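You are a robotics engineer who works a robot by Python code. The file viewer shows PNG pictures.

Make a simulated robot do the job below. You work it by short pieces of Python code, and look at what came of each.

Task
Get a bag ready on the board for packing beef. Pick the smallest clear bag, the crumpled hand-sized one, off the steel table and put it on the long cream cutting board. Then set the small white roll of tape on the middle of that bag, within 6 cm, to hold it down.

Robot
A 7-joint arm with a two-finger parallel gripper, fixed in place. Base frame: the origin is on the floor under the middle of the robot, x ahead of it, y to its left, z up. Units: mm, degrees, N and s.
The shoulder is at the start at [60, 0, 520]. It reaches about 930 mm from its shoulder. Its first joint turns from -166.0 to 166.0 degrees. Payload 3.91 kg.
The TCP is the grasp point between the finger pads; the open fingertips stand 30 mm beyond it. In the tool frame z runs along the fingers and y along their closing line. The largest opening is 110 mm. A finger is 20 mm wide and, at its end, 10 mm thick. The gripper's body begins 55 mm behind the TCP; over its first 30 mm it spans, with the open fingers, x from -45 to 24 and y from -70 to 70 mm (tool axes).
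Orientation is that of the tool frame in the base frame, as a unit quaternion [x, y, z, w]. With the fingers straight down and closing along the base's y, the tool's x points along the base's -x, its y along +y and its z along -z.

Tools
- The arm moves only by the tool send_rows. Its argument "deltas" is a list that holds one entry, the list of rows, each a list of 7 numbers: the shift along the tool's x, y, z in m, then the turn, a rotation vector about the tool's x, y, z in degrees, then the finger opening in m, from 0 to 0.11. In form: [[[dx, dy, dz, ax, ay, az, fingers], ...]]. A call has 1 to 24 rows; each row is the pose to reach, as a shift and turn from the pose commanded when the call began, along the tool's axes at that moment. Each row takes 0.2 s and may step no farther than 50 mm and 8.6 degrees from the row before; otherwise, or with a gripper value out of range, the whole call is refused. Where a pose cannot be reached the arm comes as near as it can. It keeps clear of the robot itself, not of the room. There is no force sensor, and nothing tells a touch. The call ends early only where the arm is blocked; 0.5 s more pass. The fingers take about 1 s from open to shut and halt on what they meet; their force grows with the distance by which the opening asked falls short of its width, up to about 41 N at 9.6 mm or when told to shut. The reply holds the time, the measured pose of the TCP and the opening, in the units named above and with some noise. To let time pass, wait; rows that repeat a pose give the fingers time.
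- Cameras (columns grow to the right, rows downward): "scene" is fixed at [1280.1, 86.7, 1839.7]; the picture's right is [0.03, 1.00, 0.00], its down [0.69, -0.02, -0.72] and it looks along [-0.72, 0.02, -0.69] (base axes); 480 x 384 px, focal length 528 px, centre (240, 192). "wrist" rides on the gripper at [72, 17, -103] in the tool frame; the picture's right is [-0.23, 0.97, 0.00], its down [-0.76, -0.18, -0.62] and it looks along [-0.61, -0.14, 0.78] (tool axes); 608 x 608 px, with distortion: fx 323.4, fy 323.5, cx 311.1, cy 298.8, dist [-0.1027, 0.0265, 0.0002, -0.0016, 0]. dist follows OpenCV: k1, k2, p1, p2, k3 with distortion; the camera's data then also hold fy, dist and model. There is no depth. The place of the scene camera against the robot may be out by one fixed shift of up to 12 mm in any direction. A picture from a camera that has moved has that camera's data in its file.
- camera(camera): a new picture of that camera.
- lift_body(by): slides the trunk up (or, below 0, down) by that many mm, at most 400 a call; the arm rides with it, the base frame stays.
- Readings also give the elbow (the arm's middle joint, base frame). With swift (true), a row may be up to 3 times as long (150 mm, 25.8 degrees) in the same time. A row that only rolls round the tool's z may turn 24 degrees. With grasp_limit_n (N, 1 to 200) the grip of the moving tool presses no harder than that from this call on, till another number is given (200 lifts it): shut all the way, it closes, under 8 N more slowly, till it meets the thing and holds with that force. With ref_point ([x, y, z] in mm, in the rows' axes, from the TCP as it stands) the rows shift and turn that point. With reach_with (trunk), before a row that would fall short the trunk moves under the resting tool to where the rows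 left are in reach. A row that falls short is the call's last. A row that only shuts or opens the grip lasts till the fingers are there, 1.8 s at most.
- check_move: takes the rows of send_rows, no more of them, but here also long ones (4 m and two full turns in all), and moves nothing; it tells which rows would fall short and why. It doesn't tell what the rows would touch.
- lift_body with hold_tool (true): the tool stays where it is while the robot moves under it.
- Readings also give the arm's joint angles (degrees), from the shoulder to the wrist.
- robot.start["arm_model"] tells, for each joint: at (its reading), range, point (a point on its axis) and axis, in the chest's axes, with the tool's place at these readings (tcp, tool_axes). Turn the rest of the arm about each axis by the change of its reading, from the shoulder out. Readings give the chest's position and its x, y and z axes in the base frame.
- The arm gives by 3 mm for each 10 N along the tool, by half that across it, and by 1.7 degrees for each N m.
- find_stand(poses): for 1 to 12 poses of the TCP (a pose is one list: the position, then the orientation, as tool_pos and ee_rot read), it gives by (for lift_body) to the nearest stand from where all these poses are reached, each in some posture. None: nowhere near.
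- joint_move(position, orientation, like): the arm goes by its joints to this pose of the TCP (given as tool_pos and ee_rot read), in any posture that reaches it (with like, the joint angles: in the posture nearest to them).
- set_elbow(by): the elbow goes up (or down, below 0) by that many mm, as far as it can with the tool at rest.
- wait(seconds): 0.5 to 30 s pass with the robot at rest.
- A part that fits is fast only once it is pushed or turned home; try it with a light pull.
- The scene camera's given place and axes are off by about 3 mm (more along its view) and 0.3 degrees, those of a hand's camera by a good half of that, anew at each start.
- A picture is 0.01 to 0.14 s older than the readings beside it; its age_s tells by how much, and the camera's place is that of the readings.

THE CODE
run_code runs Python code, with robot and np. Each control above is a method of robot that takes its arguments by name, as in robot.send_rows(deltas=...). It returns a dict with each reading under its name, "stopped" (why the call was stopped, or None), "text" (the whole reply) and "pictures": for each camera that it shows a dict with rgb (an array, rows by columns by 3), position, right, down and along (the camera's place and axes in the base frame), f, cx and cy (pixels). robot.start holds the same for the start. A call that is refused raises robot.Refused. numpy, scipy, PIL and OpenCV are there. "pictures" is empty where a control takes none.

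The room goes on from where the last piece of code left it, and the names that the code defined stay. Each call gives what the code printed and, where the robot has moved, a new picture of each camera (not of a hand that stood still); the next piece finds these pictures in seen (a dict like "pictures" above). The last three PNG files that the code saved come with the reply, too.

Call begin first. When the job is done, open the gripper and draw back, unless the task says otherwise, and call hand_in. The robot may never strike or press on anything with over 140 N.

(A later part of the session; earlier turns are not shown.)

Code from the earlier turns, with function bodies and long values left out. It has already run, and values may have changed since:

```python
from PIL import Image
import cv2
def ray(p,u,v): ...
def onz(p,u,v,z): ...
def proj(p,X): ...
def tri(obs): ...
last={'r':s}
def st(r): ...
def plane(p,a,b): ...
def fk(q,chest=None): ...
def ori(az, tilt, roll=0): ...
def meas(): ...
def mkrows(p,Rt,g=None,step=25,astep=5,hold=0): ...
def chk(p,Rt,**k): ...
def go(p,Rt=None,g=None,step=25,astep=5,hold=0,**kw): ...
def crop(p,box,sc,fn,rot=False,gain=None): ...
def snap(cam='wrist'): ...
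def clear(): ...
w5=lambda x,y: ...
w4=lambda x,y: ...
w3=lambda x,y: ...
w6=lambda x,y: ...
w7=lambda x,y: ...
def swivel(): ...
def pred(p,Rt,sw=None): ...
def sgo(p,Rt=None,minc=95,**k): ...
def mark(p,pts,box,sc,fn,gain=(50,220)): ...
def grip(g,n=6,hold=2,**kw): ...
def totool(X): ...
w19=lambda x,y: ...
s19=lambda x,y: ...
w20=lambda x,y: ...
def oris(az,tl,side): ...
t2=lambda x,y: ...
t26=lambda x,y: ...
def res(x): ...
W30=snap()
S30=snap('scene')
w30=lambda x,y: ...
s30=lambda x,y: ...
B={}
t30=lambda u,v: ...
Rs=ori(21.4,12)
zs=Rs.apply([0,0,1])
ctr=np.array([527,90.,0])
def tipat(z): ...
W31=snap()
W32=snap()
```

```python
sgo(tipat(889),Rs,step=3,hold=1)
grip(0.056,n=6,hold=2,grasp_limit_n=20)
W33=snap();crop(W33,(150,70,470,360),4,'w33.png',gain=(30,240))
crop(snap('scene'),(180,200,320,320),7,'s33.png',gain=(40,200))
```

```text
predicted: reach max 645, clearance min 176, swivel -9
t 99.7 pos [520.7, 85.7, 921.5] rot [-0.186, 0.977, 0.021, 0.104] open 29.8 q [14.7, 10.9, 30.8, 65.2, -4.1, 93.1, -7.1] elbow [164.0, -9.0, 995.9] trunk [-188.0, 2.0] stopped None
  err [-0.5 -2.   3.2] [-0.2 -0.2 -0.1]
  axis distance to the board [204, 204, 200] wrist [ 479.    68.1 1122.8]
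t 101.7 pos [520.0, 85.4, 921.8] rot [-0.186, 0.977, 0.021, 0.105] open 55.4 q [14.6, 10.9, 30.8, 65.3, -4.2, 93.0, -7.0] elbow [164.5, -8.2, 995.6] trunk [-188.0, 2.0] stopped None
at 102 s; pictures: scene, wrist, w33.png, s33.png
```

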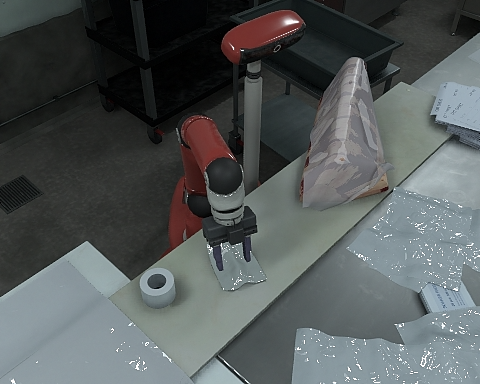

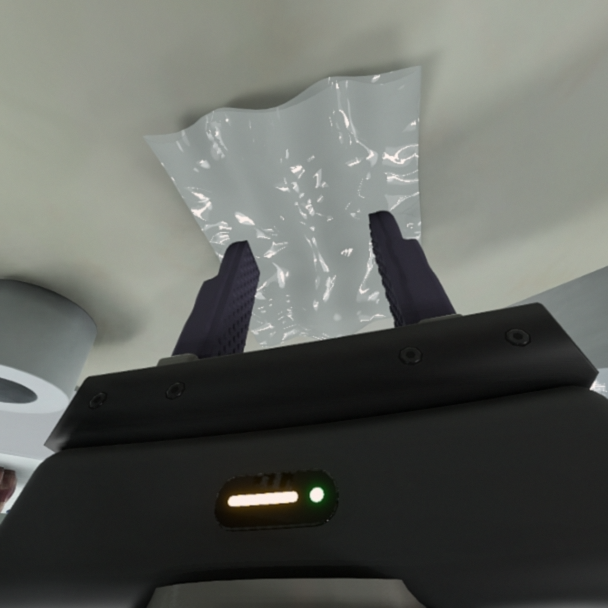

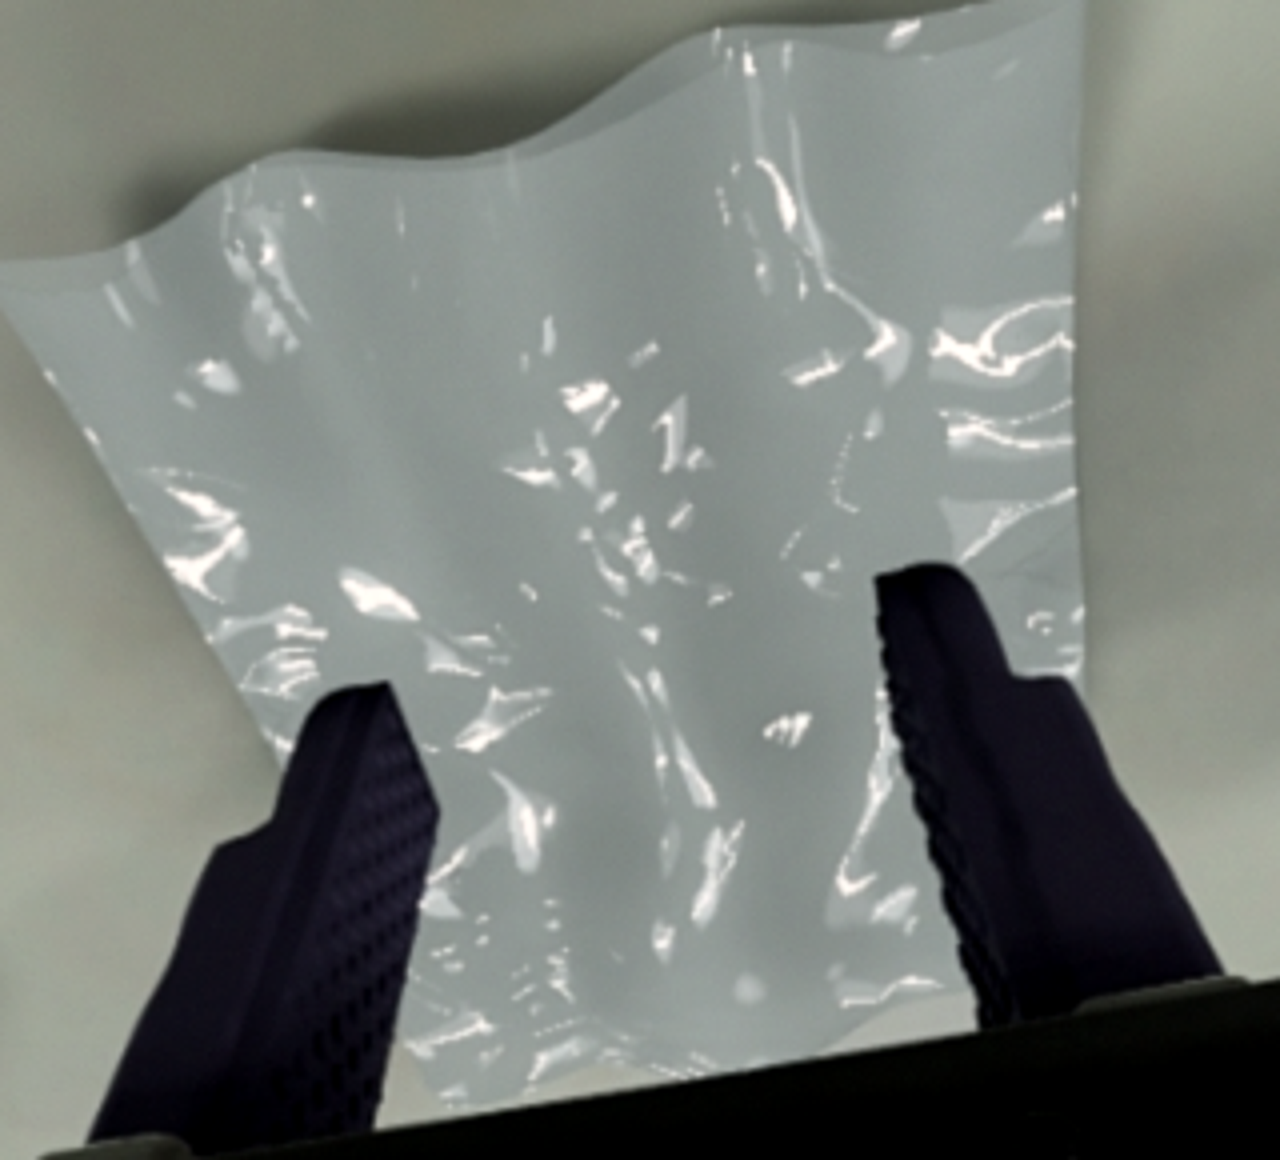

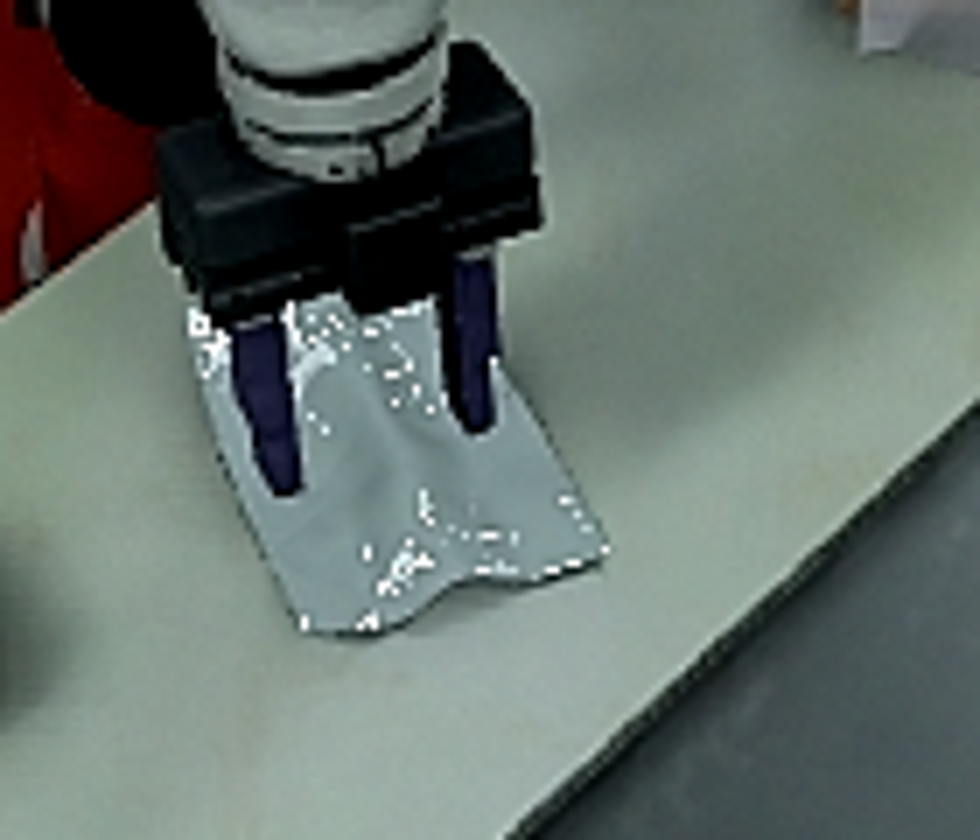

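```python
grip(0.0595,n=1,hold=1)
st(robot.wait(seconds=4))
sgo(tipat(905),Rs,step=3,hold=0)
sgo([490,75,1000],ori(22,22),step=12,astep=5,hold=2)
grip(0.105,n=1,hold=1)
W34=snap();crop(W34,(170,40,470,310),4,'w34.png',gain=(60,240))
S34=snap('scene');crop(S34,(180,200,320,320),7,'s34.png',gain=(40,200))
```

```text
t 102.3 pos [520.2, 85.2, 921.8] rot [-0.186, 0.977, 0.021, 0.105] open 59.6 q [14.7, 10.8, 30.8, 65.4, -4.2, 92.9, -7.1] elbow [164.5, -8.2, 995.6] trunk [-188.0, 2.0] stopped None
t 106.3 pos [520.2, 85.2, 921.8] rot [-0.186, 0.977, 0.021, 0.105] open 59.6 q [14.7, 10.8, 30.8, 65.4, -4.2, 92.9, -7.1] elbow [164.5, -8.2, 995.6] trunk [-188.0, 2.0] stopped None
  predicted: reach max 658, clearance min 177, swivel -9
t 107.8 pos [521.1, 87.7, 935.6] rot [-0.186, 0.977, 0.02, 0.105] open 59.6 q [13.6, 11.9, 30.9, 61.4, -5.0, 96.0, -6.5] elbow [169.7, -5.3, 992.0] trunk [-188.0, 2.0] stopped None
  err [-0.1 -0.   1.3] [-0.  -0.3 -0.2]
  axis distance to the board [201, 203, 205] wrist [ 478.2   68.9 1137.2]
  predicted: reach max 663, clearance min 184, swivel -10
t 109.7 pos [487.8, 74.1, 999.8] rot [-0.187, 0.964, 0.035, 0.187] open 59.6 q [18.4, 4.6, 29.0, 59.8, 2.1, 94.6, -11.3] elbow [127.8, 0.4, 1006.0] trunk [-188.0, 2.0] stopped None
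  err [-2.2 -0.9 -0.2] [0.2 0.1 0. ]
  axis distance to the board [224, 240, 249] wrist [ 415.8   43.  1190.4]
t 111.1 pos [487.8, 74.2, 999.7] rot [-0.187, 0.964, 0.035, 0.186] open 104.8 q [18.3, 4.7, 29.1, 59.7, 1.9, 94.7, -11.2] elbow [127.8, 0.4, 1006.0] trunk [-188.0, 2.0] stopped None
at 111 s; pictures: scene, wrist, w34.png, s34.png
```

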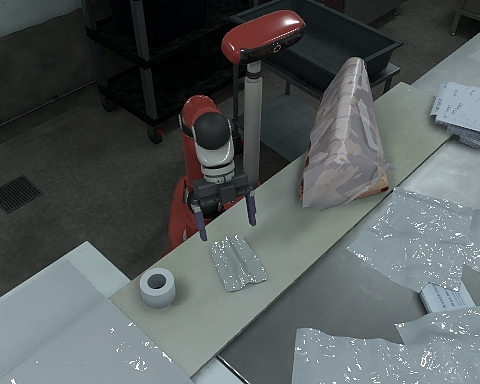

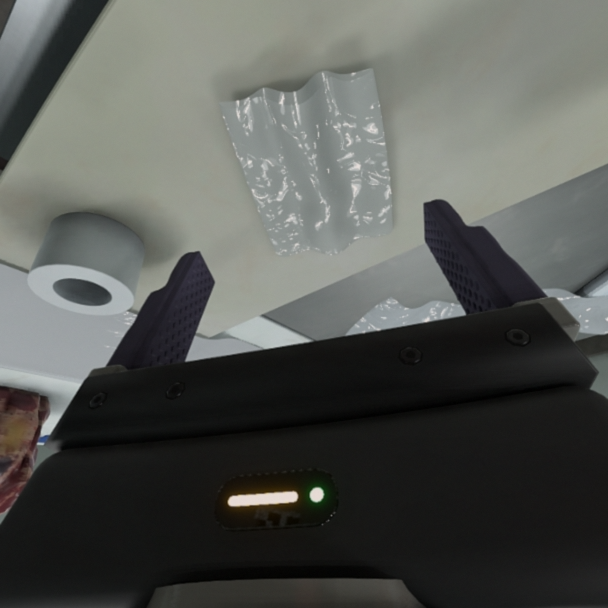

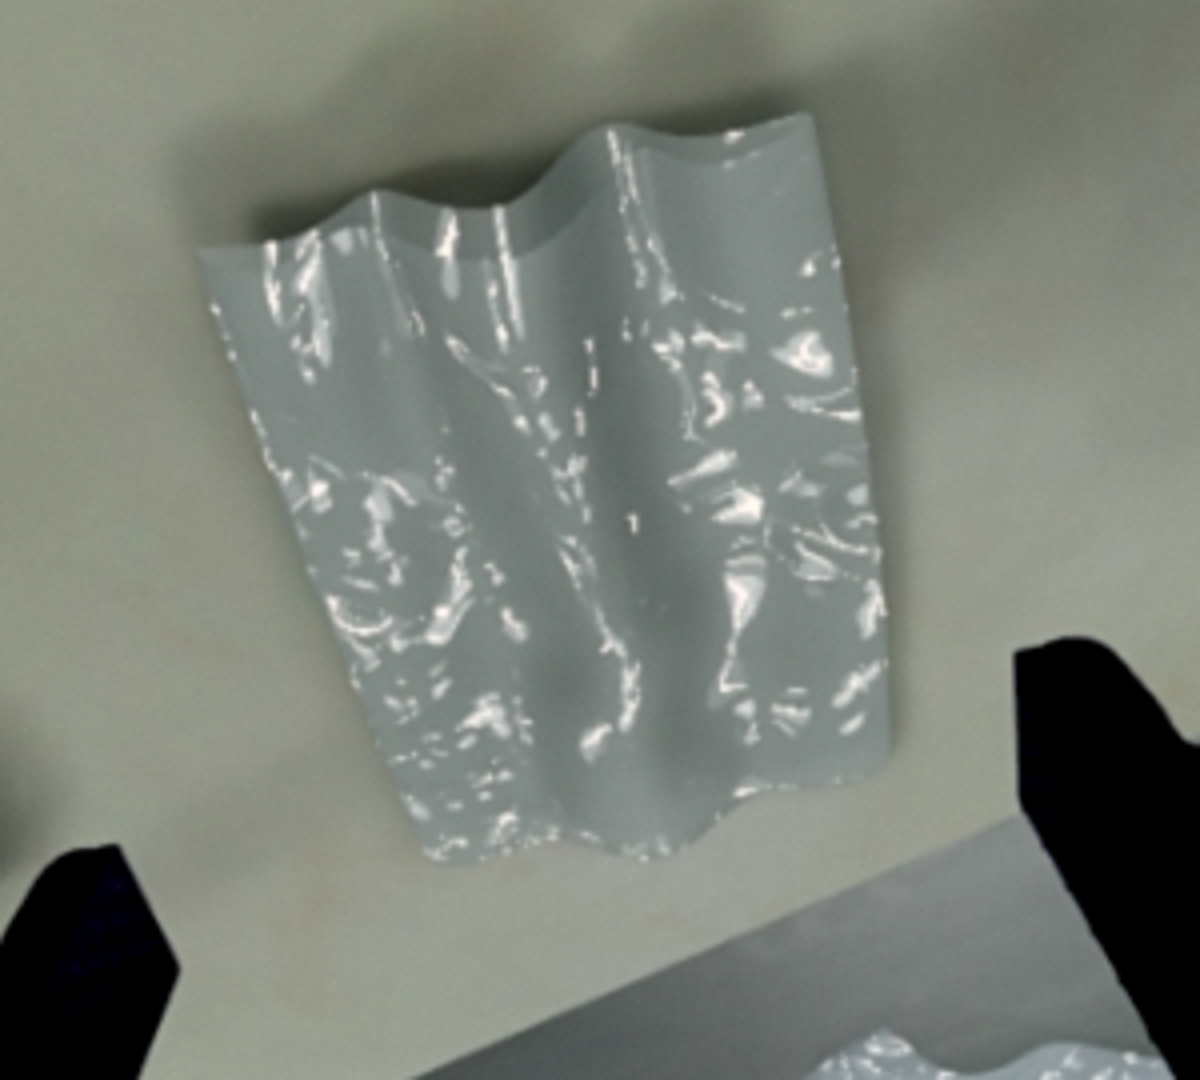

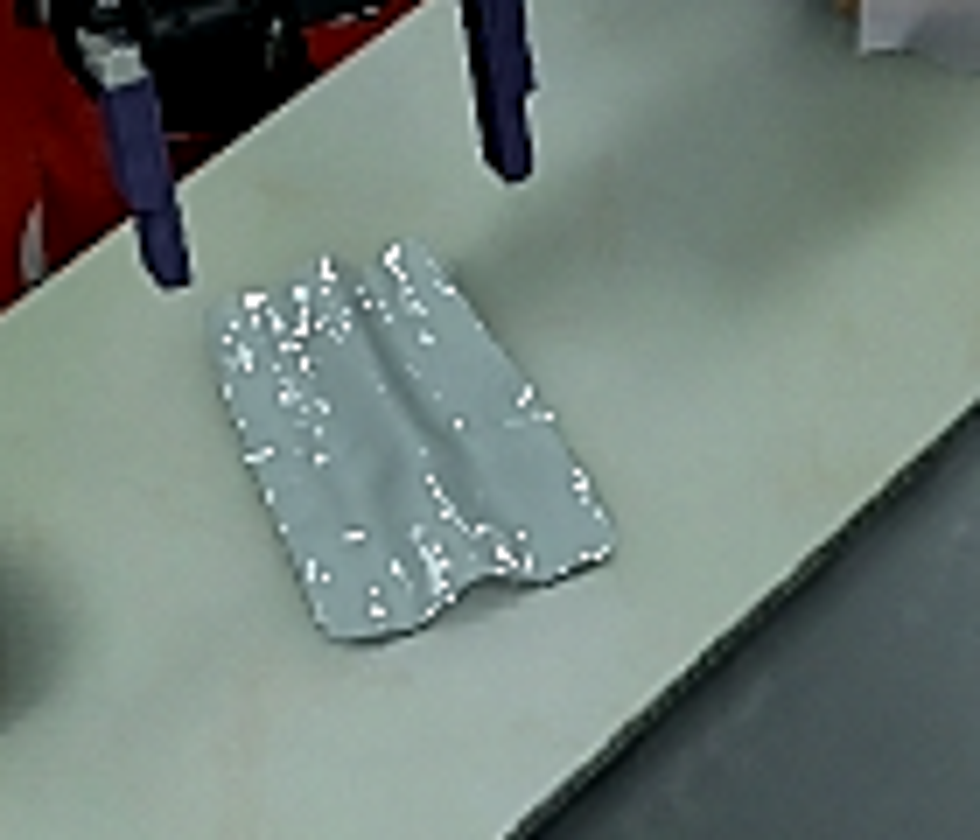

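```python
w34=lambda x,y:(W34,170+x/4-.5,40+y/4-.5)
s34=lambda x,y:(S34,180+x/7-.7,200+y/7-1.8)
for k,v in {'mR':[w34(197,248),s34(203,307)],'mL':[w34(812,112),s34(412,235)],'fR':[w34(428,862),s34(328,640)],'fL':[w34(888,770),s34(615,555)],'rf':[w34(655,860),s34(482,575)],'rm':[w34(490,260),s34(322,255)]}.items():
    X,e=tri(v);B[k]=X;print(k,X,np.array(e))
bagc=np.mean([B[k] for k in('mR','mL','fR','fL')],0);print(bagc)
Rt_=ori(-8,30);ztp=Rt_.apply([0,0,1])
tc=np.array([604,-73.5,918.])
Pt=tc-ztp*(16/np.cos(np.radians(30)));print(Pt)
sgo(Pt-80*ztp,Rt_,g=0.11,step=15,hold=2)
W35=snap()
a=np.linspace(0,2*np.pi,24,endpoint=False)
ring=[[604+35.5*np.cos(t),-73.5+35.5*np.sin(t),z] for t in a for z in(886,934)]
mark(W35,ring,(170,80,470,350),4,'w35.png',gain=(30,250))
```

```text
mR [473.8  32.4 901. ] [0.4 0.4]
mL [446.6 103.5 904.5] [0.3 0.3]
fR [604.7  72.7 894.7] [0.9 0.9]
fL [571.6 164.9 891.1] [0.3 0.3]
rf [588.9 119.5 904.3] [2.3 2.3]
rm [464.2  70.1 914.5] [2.7 2.7]
[524.2  93.4 897.8]
[594.9 -72.2 934. ]
  predicted: reach max 675, clearance min 215, swivel -4
t 114.0 pos [551.7, -67.9, 1002.4] rot [0.067, 0.964, -0.018, 0.257] open 109.8 q [23.1, 9.7, 20.2, 55.1, -5.3, 85.8, 2.9] elbow [157.1, -24.8, 995.8] trunk [-188.0, 2.0] stopped None
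  err [-3.5 -1.3 -0.9] [-0.   0.1 -0. ]
  axis distance to the board [221, 235, 249] wrist [ 449.7  -54.7 1180.6]
at 114 s; pictures: scene, wrist, w35.png
```

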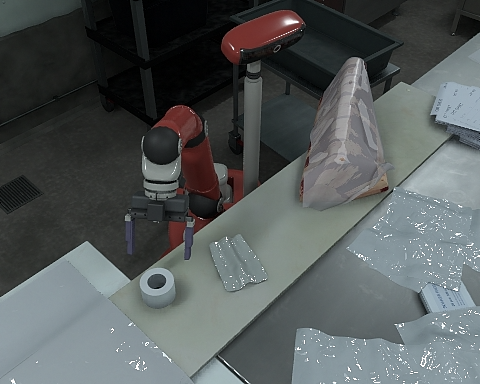

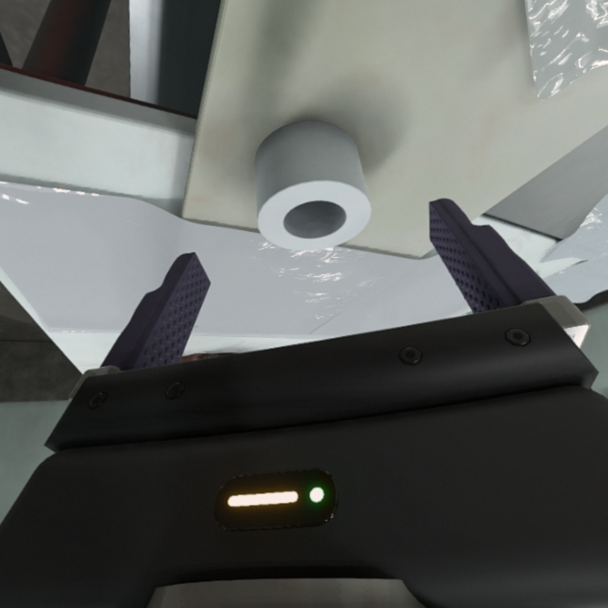

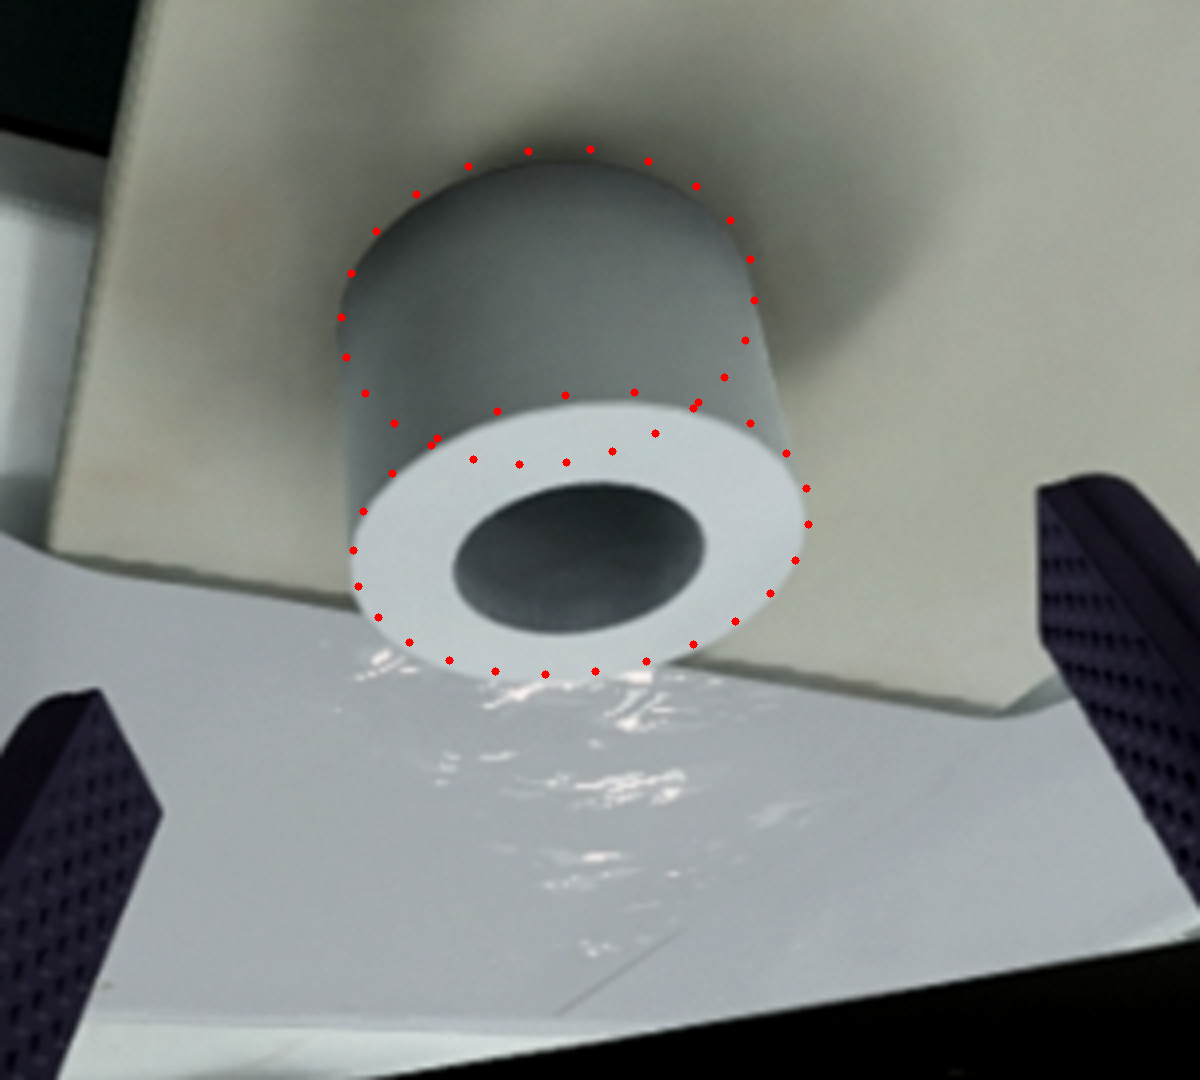

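```python
Pt2=Pt+[0,0,1.5]
sgo(Pt2,Rt_,step=9,hold=3)
W36=snap();Image.fromarray(W36['rgb']).save('w36.png')
grip(0.0,n=1,hold=3,grasp_limit_n=20)
pgrip=meas()
W37=snap()
```

```text
predicted: reach max 672, clearance min 194, swivel -6
t 116.4 pos [593.4, -74.9, 935.6] rot [0.067, 0.964, -0.018, 0.257] open 109.8 q [26.7, 11.7, 24.5, 65.1, -7.1, 74.3, 4.1] elbow [165.7, -34.1, 992.9] trunk [-188.0, 2.0] stopped None
  err [-1.5 -2.7  0.1] [-0.   0.1 -0. ]
  axis distance to the board [220, 224, 213] wrist [ 490.6  -61.7 1114.4]
t 119.2 pos [593.7, -75.3, 935.3] rot [0.067, 0.964, -0.018, 0.257] open 71.3 q [26.8, 11.7, 24.4, 65.1, -6.9, 74.3, 4.0] elbow [165.7, -34.1, 992.9] trunk [-188.0, 2.0] stopped None
at 119 s; pictures: scene, wrist, w36.png
```

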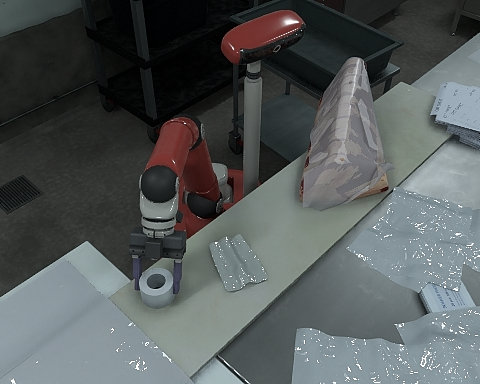

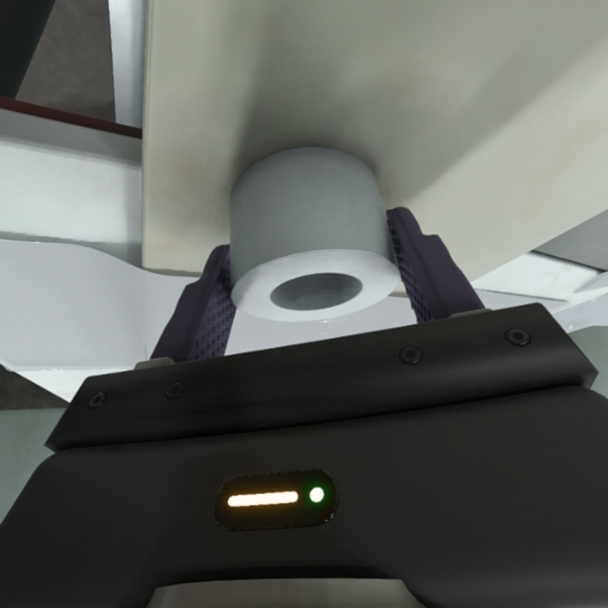

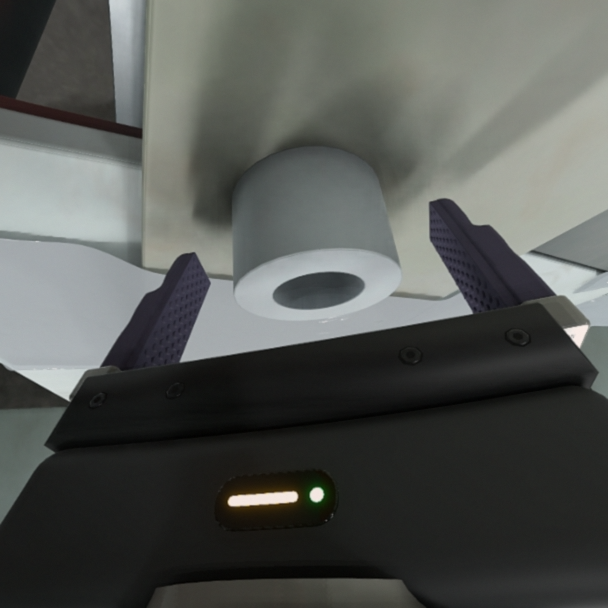

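```python
sgo(Pt2+[-8,2,50],Rt_,step=7,hold=1)
Rp=ori(21,30)
Pp=np.array([524.5,93,0])-10.5*np.array([np.cos(np.radians(21)),np.sin(np.radians(21)),0])+[1,1.5,0]
sgo(Pp+[0,0,985],Rp,step=14,astep=3,hold=1)
sgo(Pp+[0,0,968],Rp,step=5,hold=2)
W38=snap();crop(W38,(150,40,480,350),3,'w38.png',gain=(30,250))
crop(snap('scene'),(180,200,320,320),7,'s38.png',gain=(40,200))
```

```text
predicted: reach max 680, clearance min 197, swivel -7
t 121.2 pos [586.9, -71.7, 986.4] rot [0.067, 0.964, -0.018, 0.257] open 71.3 q [23.8, 14.9, 24.4, 51.4, -9.2, 84.9, 4.6] elbow [185.0, -40.1, 987.3] trunk [-188.0, 2.0] stopped None
  err [ 0.  -1.5  0.9] [-0.   0.1 -0. ]
  axis distance to the board [209, 219, 231] wrist [ 483.   -59.1 1165.7]
  predicted: reach max 675, clearance min 209, swivel -10
t 124.5 pos [515.0, 89.2, 985.4] rot [-0.175, 0.95, 0.046, 0.254] open 0.0 q [20.6, 2.4, 30.7, 67.2, 4.4, 81.2, -10.7] elbow [113.1, -0.5, 1007.3] trunk [-188.0, 2.0] stopped None
  err [-0.7 -1.5  0.4] [0.1 0.1 0.1]
  axis distance to the board [230, 242, 240] wrist [ 417.9   51.1 1164.1]
  predicted: reach max 640, clearance min 214, swivel -2
t 125.7 pos [515.1, 90.6, 969.2] rot [-0.175, 0.95, 0.046, 0.254] open 0.0 q [21.1, 1.0, 30.2, 71.6, 5.5, 78.2, -11.7] elbow [105.3, 3.5, 1007.6] trunk [-188.0, 2.0] stopped None
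  err [-0.6 -0.1  1.2] [0.1 0.1 0.1]
  axis distance to the board [233, 241, 233] wrist [ 418.2   51.9 1147.7]
at 126 s; pictures: scene, wrist, w38.png, s38.png
```

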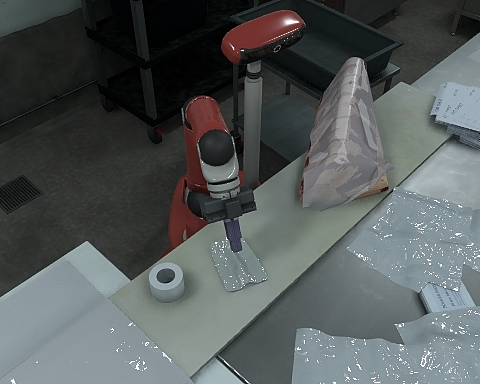

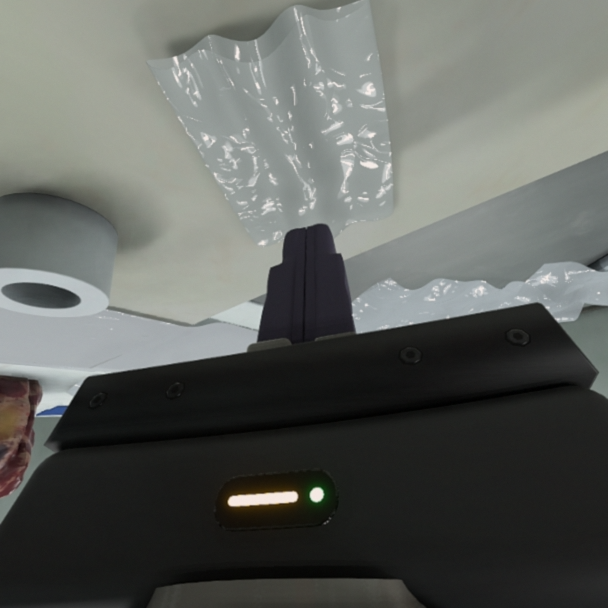

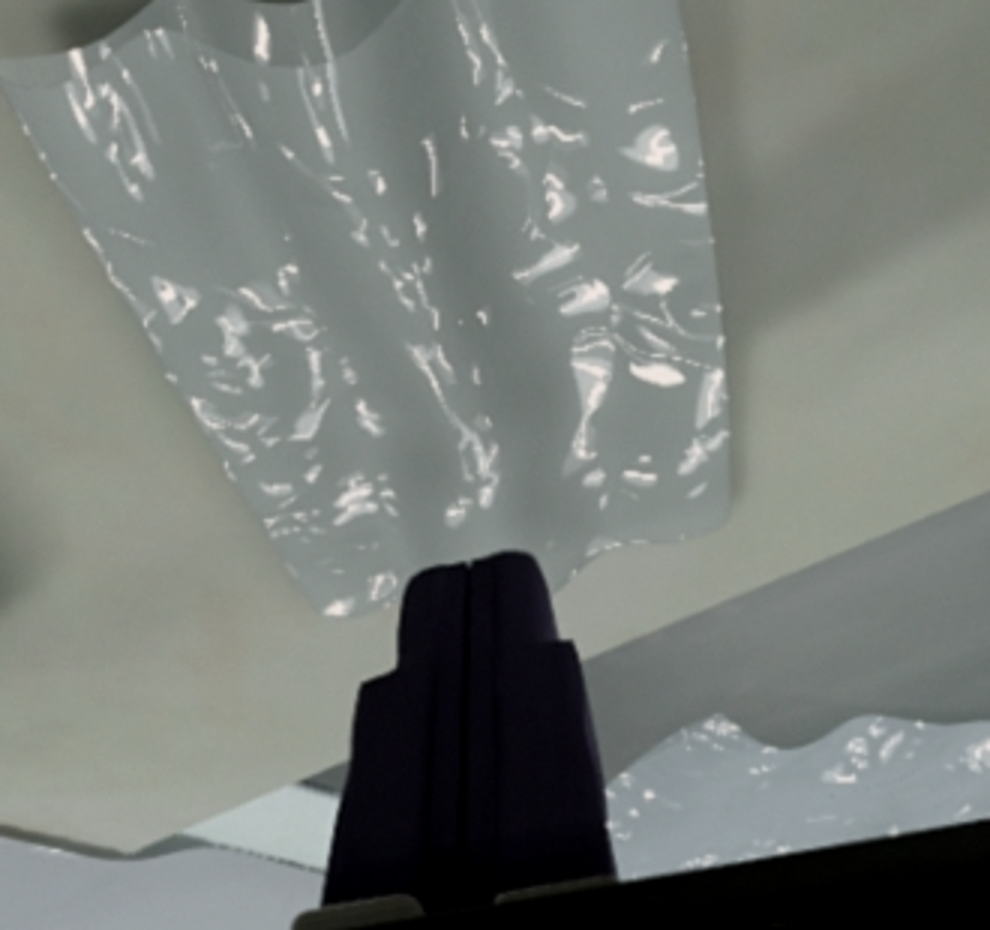

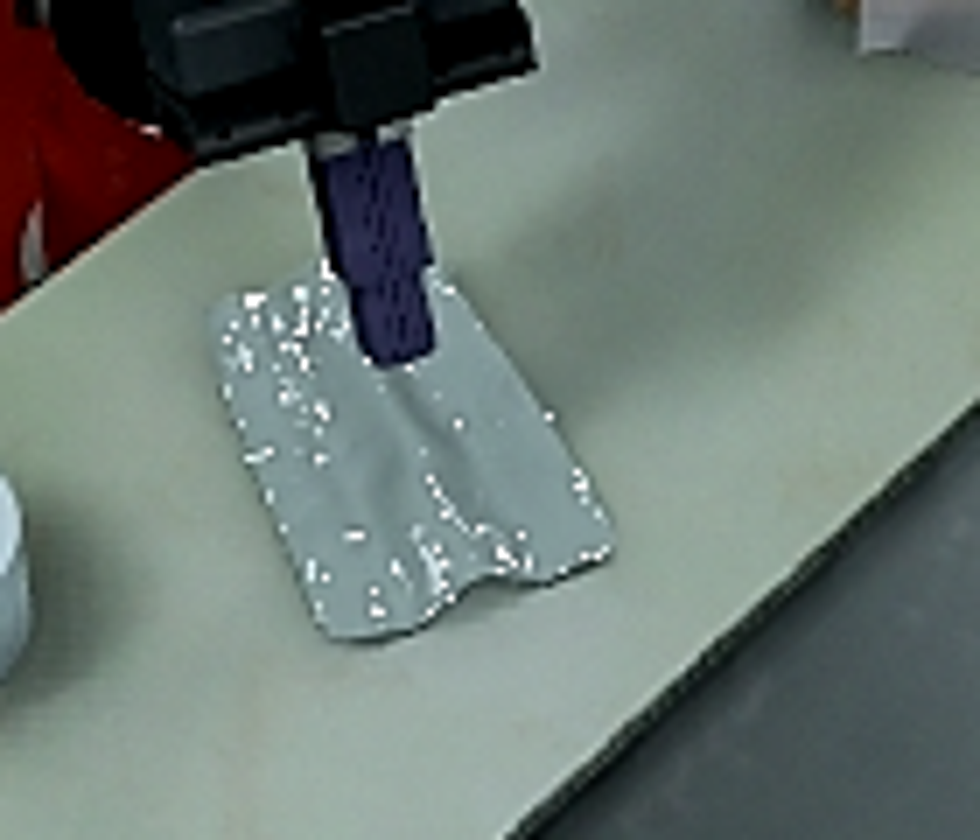

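```python
S38=seen['scene']
grip(0.11,n=1,hold=0)
sgo([535,20,1000],ori(5,30),step=14,hold=0)
sgo(Pt-80*ztp+[-10,20,0],Rt_,step=14,hold=2)
W39=snap()
X,e=tri([(W38,40.5,295.5),(S38,166.2,276.2-1.5)]);print(X,e)
ring=[[X[0]+35.7*np.cos(t),X[1]+35.7*np.sin(t),z] for t in a for z in(888.5,936)]
mark(W39,ring,(170,80,470,350),4,'w39.png',gain=(30,250))
crop(W37,(170,120,470,390),4,'w37.png',gain=(10,200))
```

```text
t 127.1 pos [514.9, 90.4, 969.2] rot [-0.176, 0.95, 0.05, 0.252] open 109.9 q [21.1, 1.1, 30.1, 71.5, 5.8, 78.3, -11.7] elbow [100.2, 2.5, 1007.1] trunk [-188.0, 2.0] stopped None
  predicted: reach max 659, clearance min 215, swivel -1
t 128.7 pos [533.5, 16.2, 999.3] rot [-0.045, 0.965, 0.013, 0.257] open 109.9 q [22.3, 5.3, 26.7, 61.4, -1.4, 83.9, -1.9] elbow [131.4, -9.4, 1002.5] trunk [-188.0, 2.0] stopped None
  err [-1.5 -3.8 -0.7] [-0.3  0.2 -0.3]
  axis distance to the board [226, 242, 248] wrist [ 430.6    4.  1177.6]
  predicted: reach max 668, clearance min 219, swivel -4
t 130.2 pos [545.1, -49.0, 1004.3] rot [0.069, 0.964, -0.018, 0.257] open 109.9 q [23.5, 8.2, 22.9, 56.8, -6.4, 85.8, 5.3] elbow [147.4, -21.6, 996.7] trunk [-188.0, 2.0] stopped None
  err [-0.1 -2.4  1. ] [0.1 0.1 0.2]
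  axis distance to the board [223, 239, 251] wrist [ 442.   -37.1 1182.5]
[590.9 -54.4 935.2] [1.6148840086224048, 1.614884008622391]
at 130 s; pictures: scene, wrist, w39.png, w37.png
```

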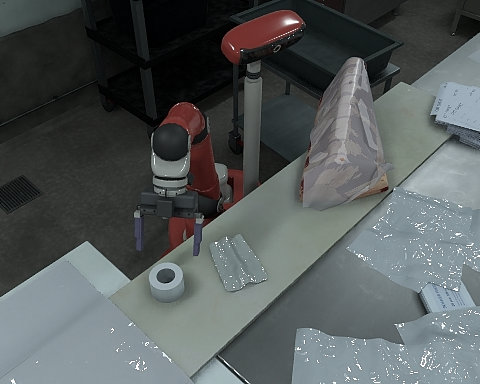

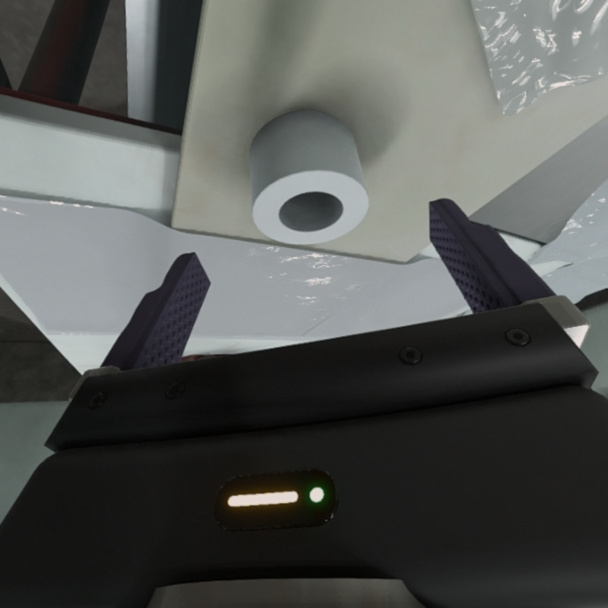

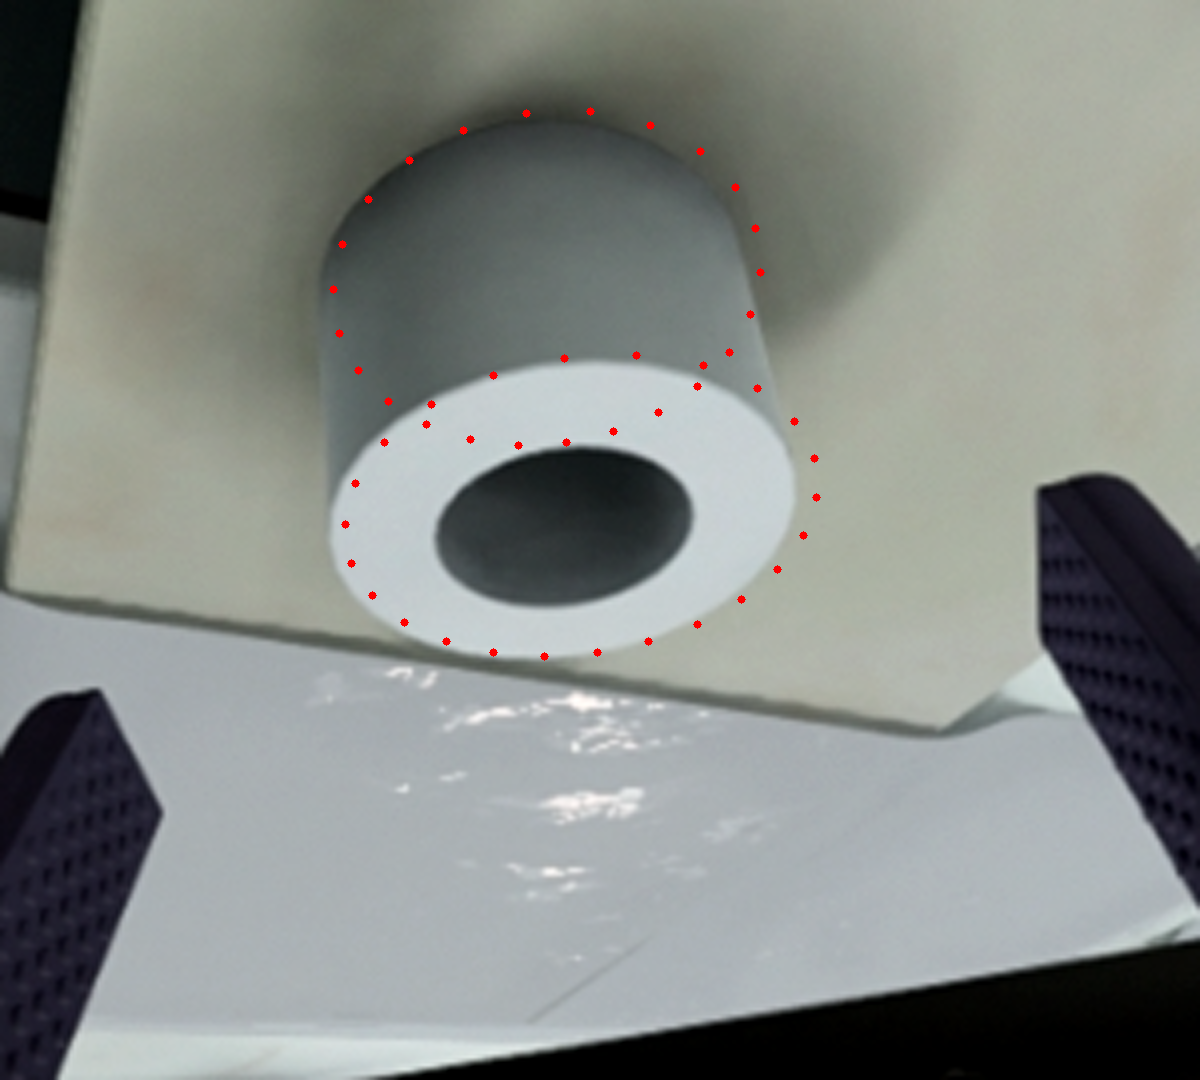

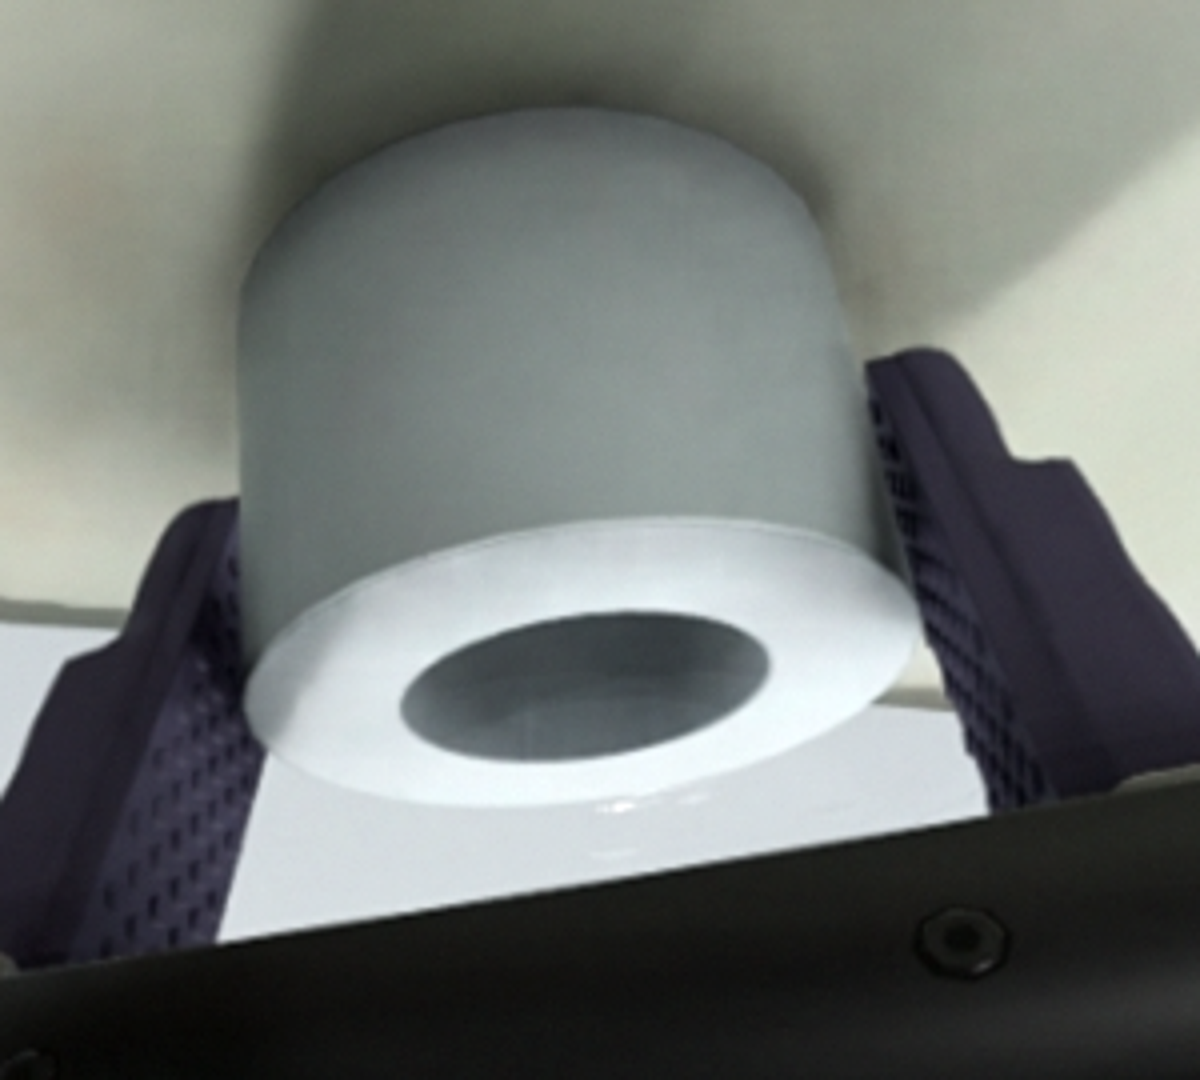

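```python
f8=np.array([np.cos(np.radians(-8)),np.sin(np.radians(-8)),0])
Pt3=np.array([591.5,-57,931.])-6*f8+[1,2,0]
sgo(Pt3,Rt_,step=9,hold=3)
grip(0.0,n=1,hold=3,grasp_limit_n=200)
pgrip=meas()
def topc(p,fn=None):
    g=cv2.cvtColor(p['rgb'],cv2.COLOR_RGB2GRAY)
    return g
Wa=snap()
sgo(Pt3+[0,0,10],Rt_,step=3,hold=1)
Wb=snap()
st(robot.wait(seconds=3))
Wc=snap()
Image.fromarray(np.hstack([w['rgb'][120:380,190:440] for w in(Wa,Wb,Wc)])).resize((1500,520),Image.BICUBIC).save('creep.png')
```

```text
predicted: reach max 665, clearance min 193, swivel -6
t 132.9 pos [587.8, -56.7, 931.7] rot [0.069, 0.964, -0.019, 0.257] open 109.9 q [23.5, 9.7, 22.0, 68.2, -6.6, 72.9, 5.6] elbow [155.1, -29.2, 995.7] trunk [-188.0, 2.0] stopped None
  err [ 1.2 -2.5  0.7] [0.2 0.1 0.1]
  axis distance to the board [220, 224, 210] wrist [ 484.3  -44.5 1109.9]
t 134.3 pos [587.3, -57.2, 932.1] rot [0.069, 0.964, -0.019, 0.257] open 70.6 q [23.5, 9.7, 22.0, 68.1, -6.6, 73.0, 5.6] elbow [155.1, -29.2, 995.7] trunk [-188.0, 2.0] stopped None
  predicted: reach max 645, clearance min 194, swivel -6
t 135.4 pos [588.4, -56.4, 940.9] rot [0.068, 0.964, -0.02, 0.257] open 70.6 q [22.9, 10.4, 22.0, 65.5, -7.1, 75.1, 5.9] elbow [160.5, -28.6, 995.0] trunk [-188.0, 2.0] stopped None
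  err [ 1.8 -2.2 -0.1] [0.2 0.1 0. ]
  axis distance to the board [218, 224, 215] wrist [ 484.6  -43.3 1120.3]
t 138.4 pos [588.3, -56.4, 940.7] rot [0.069, 0.964, -0.021, 0.257] open 70.6 q [22.9, 10.4, 22.0, 65.5, -7.1, 75.0, 5.9] elbow [160.5, -28.6, 995.0] trunk [-188.0, 2.0] stopped None
at 138 s; pictures: scene, wrist, creep.png
```

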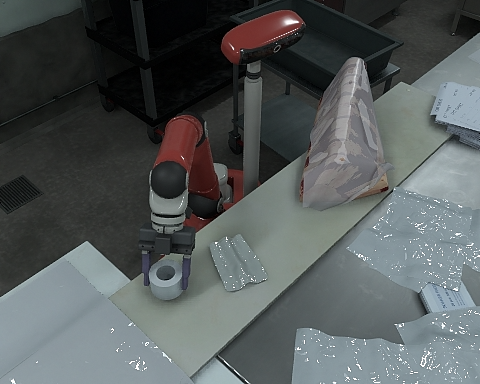

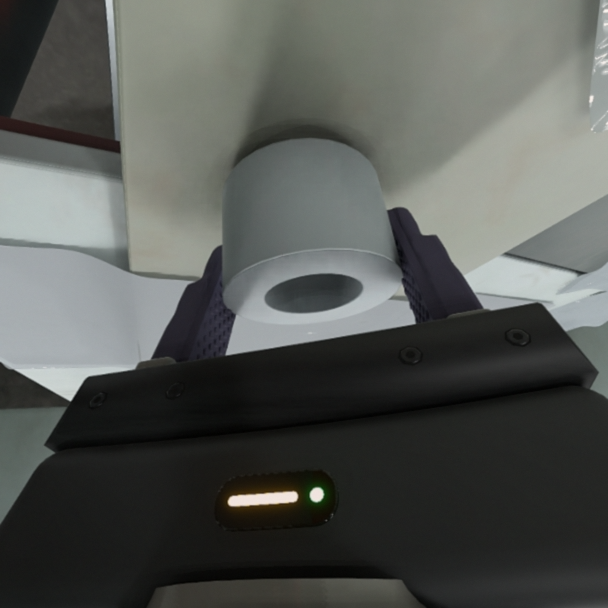

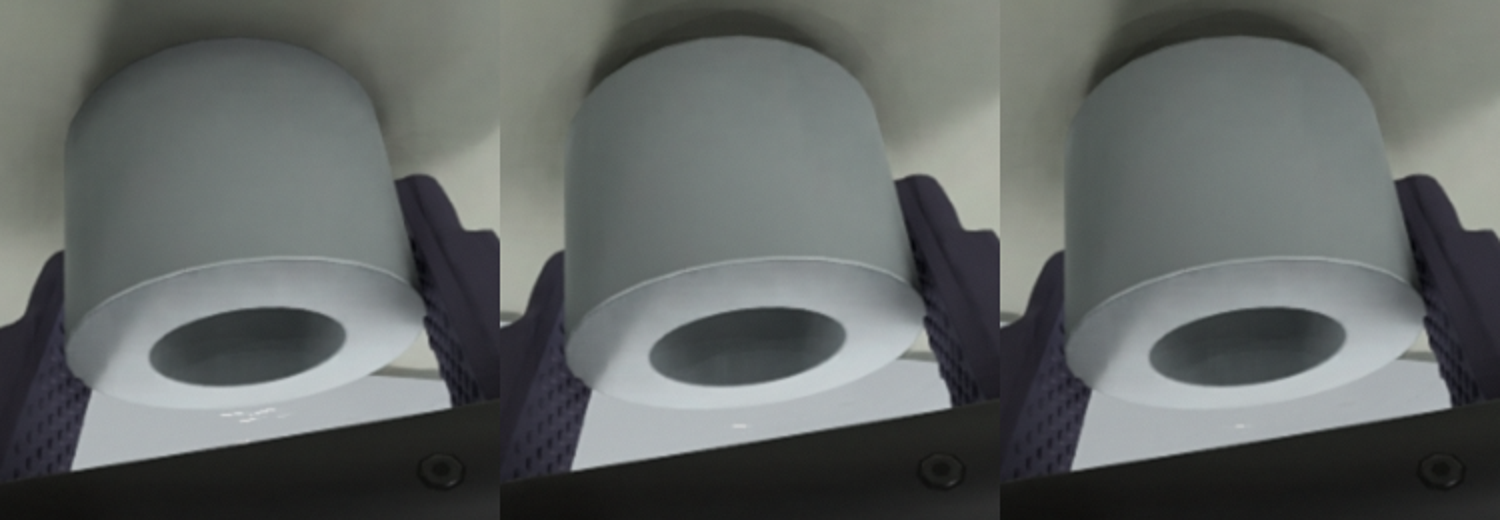

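```python
sgo(Pt3+[-20,36,10],Rt_,step=5,hold=1)
Wd=snap()
assert last['r']['opening']>69
sgo(Pt3+[-26,48,30],Rt_,step=4,hold=1)
We=snap()
Image.fromarray(np.hstack([w['rgb'][120:380,190:440] for w in(Wc,Wd,We)])).resize((1500,520),Image.BICUBIC).save('creep.png')
```

```text
predicted: reach max 643, clearance min 197, swivel -6
t 140.5 pos [565.0, -19.7, 940.6] rot [0.068, 0.964, -0.02, 0.258] open 70.6 q [20.7, 6.4, 23.0, 70.3, -7.6, 74.3, 9.7] elbow [138.6, -14.0, 1002.8] trunk [-188.0, 2.0] stopped None
  err [-1.6 -1.5 -0.4] [0.2 0.  0. ]
  axis distance to the board [224, 229, 216] wrist [ 463.9   -6.9 1120.9]
  predicted: reach max 642, clearance min 199, swivel -4
t 142.4 pos [560.0, -7.4, 961.1] rot [0.068, 0.964, -0.02, 0.257] open 70.6 q [19.1, 6.7, 23.6, 66.7, -8.7, 77.9, 11.3] elbow [140.0, -9.4, 1001.4] trunk [-188.0, 2.0] stopped None
  err [-0.6 -1.2  0.1] [0.2 0.1 0. ]
  axis distance to the board [222, 230, 225] wrist [ 458.1    5.6 1139.4]
at 142 s; pictures: scene, wrist, creep.png
```

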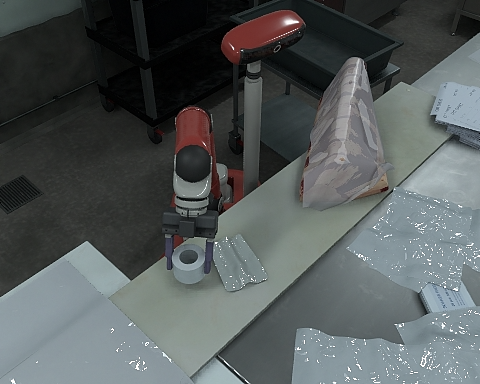

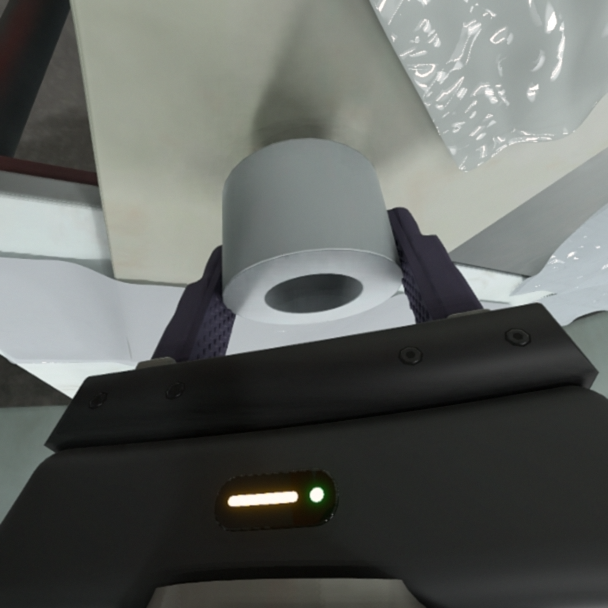

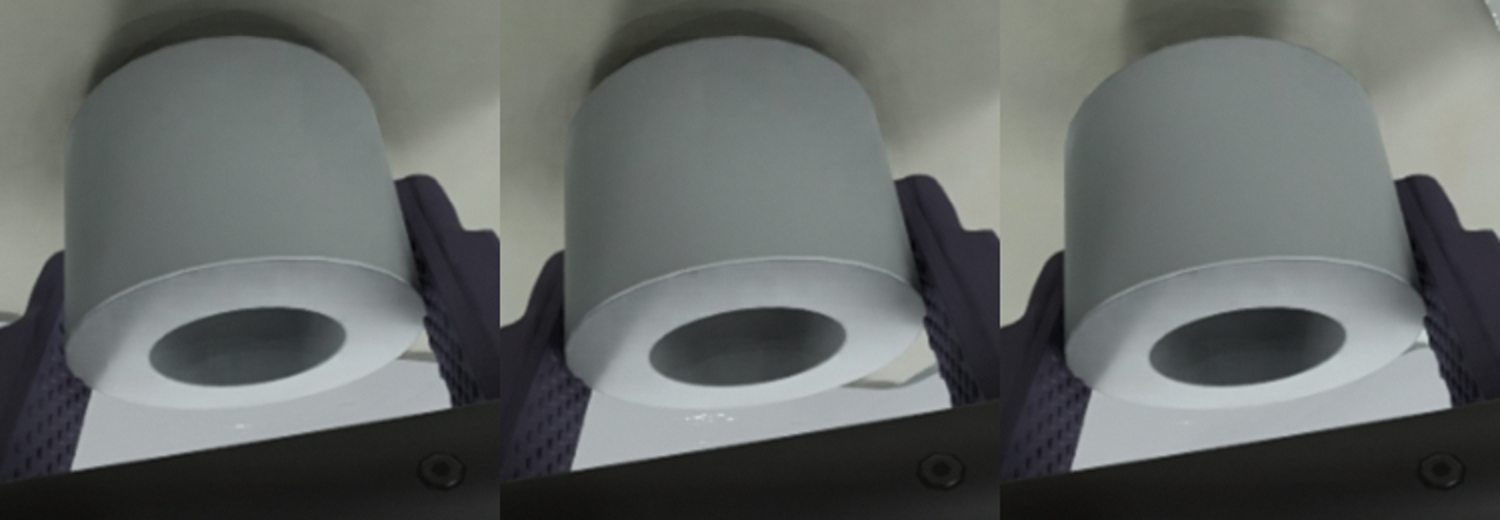

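```python
Pp=np.array([521.5,95,961.])
sgo(Pp,Rt_,step=6,hold=2)
Wf=snap();Sf=snap('scene');crop(Sf,(180,200,320,320),7,'sf.png',gain=(40,200))
```

```text
predicted: reach max 640, clearance min 200, swivel -4
t 146.7 pos [520.4, 94.1, 962.0] rot [0.068, 0.964, -0.02, 0.257] open 70.6 q [10.2, 2.6, 28.6, 71.3, -14.2, 79.4, 25.4] elbow [113.6, 8.0, 1006.8] trunk [-188.0, 2.0] stopped None
  err [-1.1 -0.9  1. ] [0.2 0.1 0. ]
  axis distance to the board [225, 228, 220] wrist [ 418.4  106.7 1140.2]
at 147 s; pictures: scene, wrist, sf.png
```

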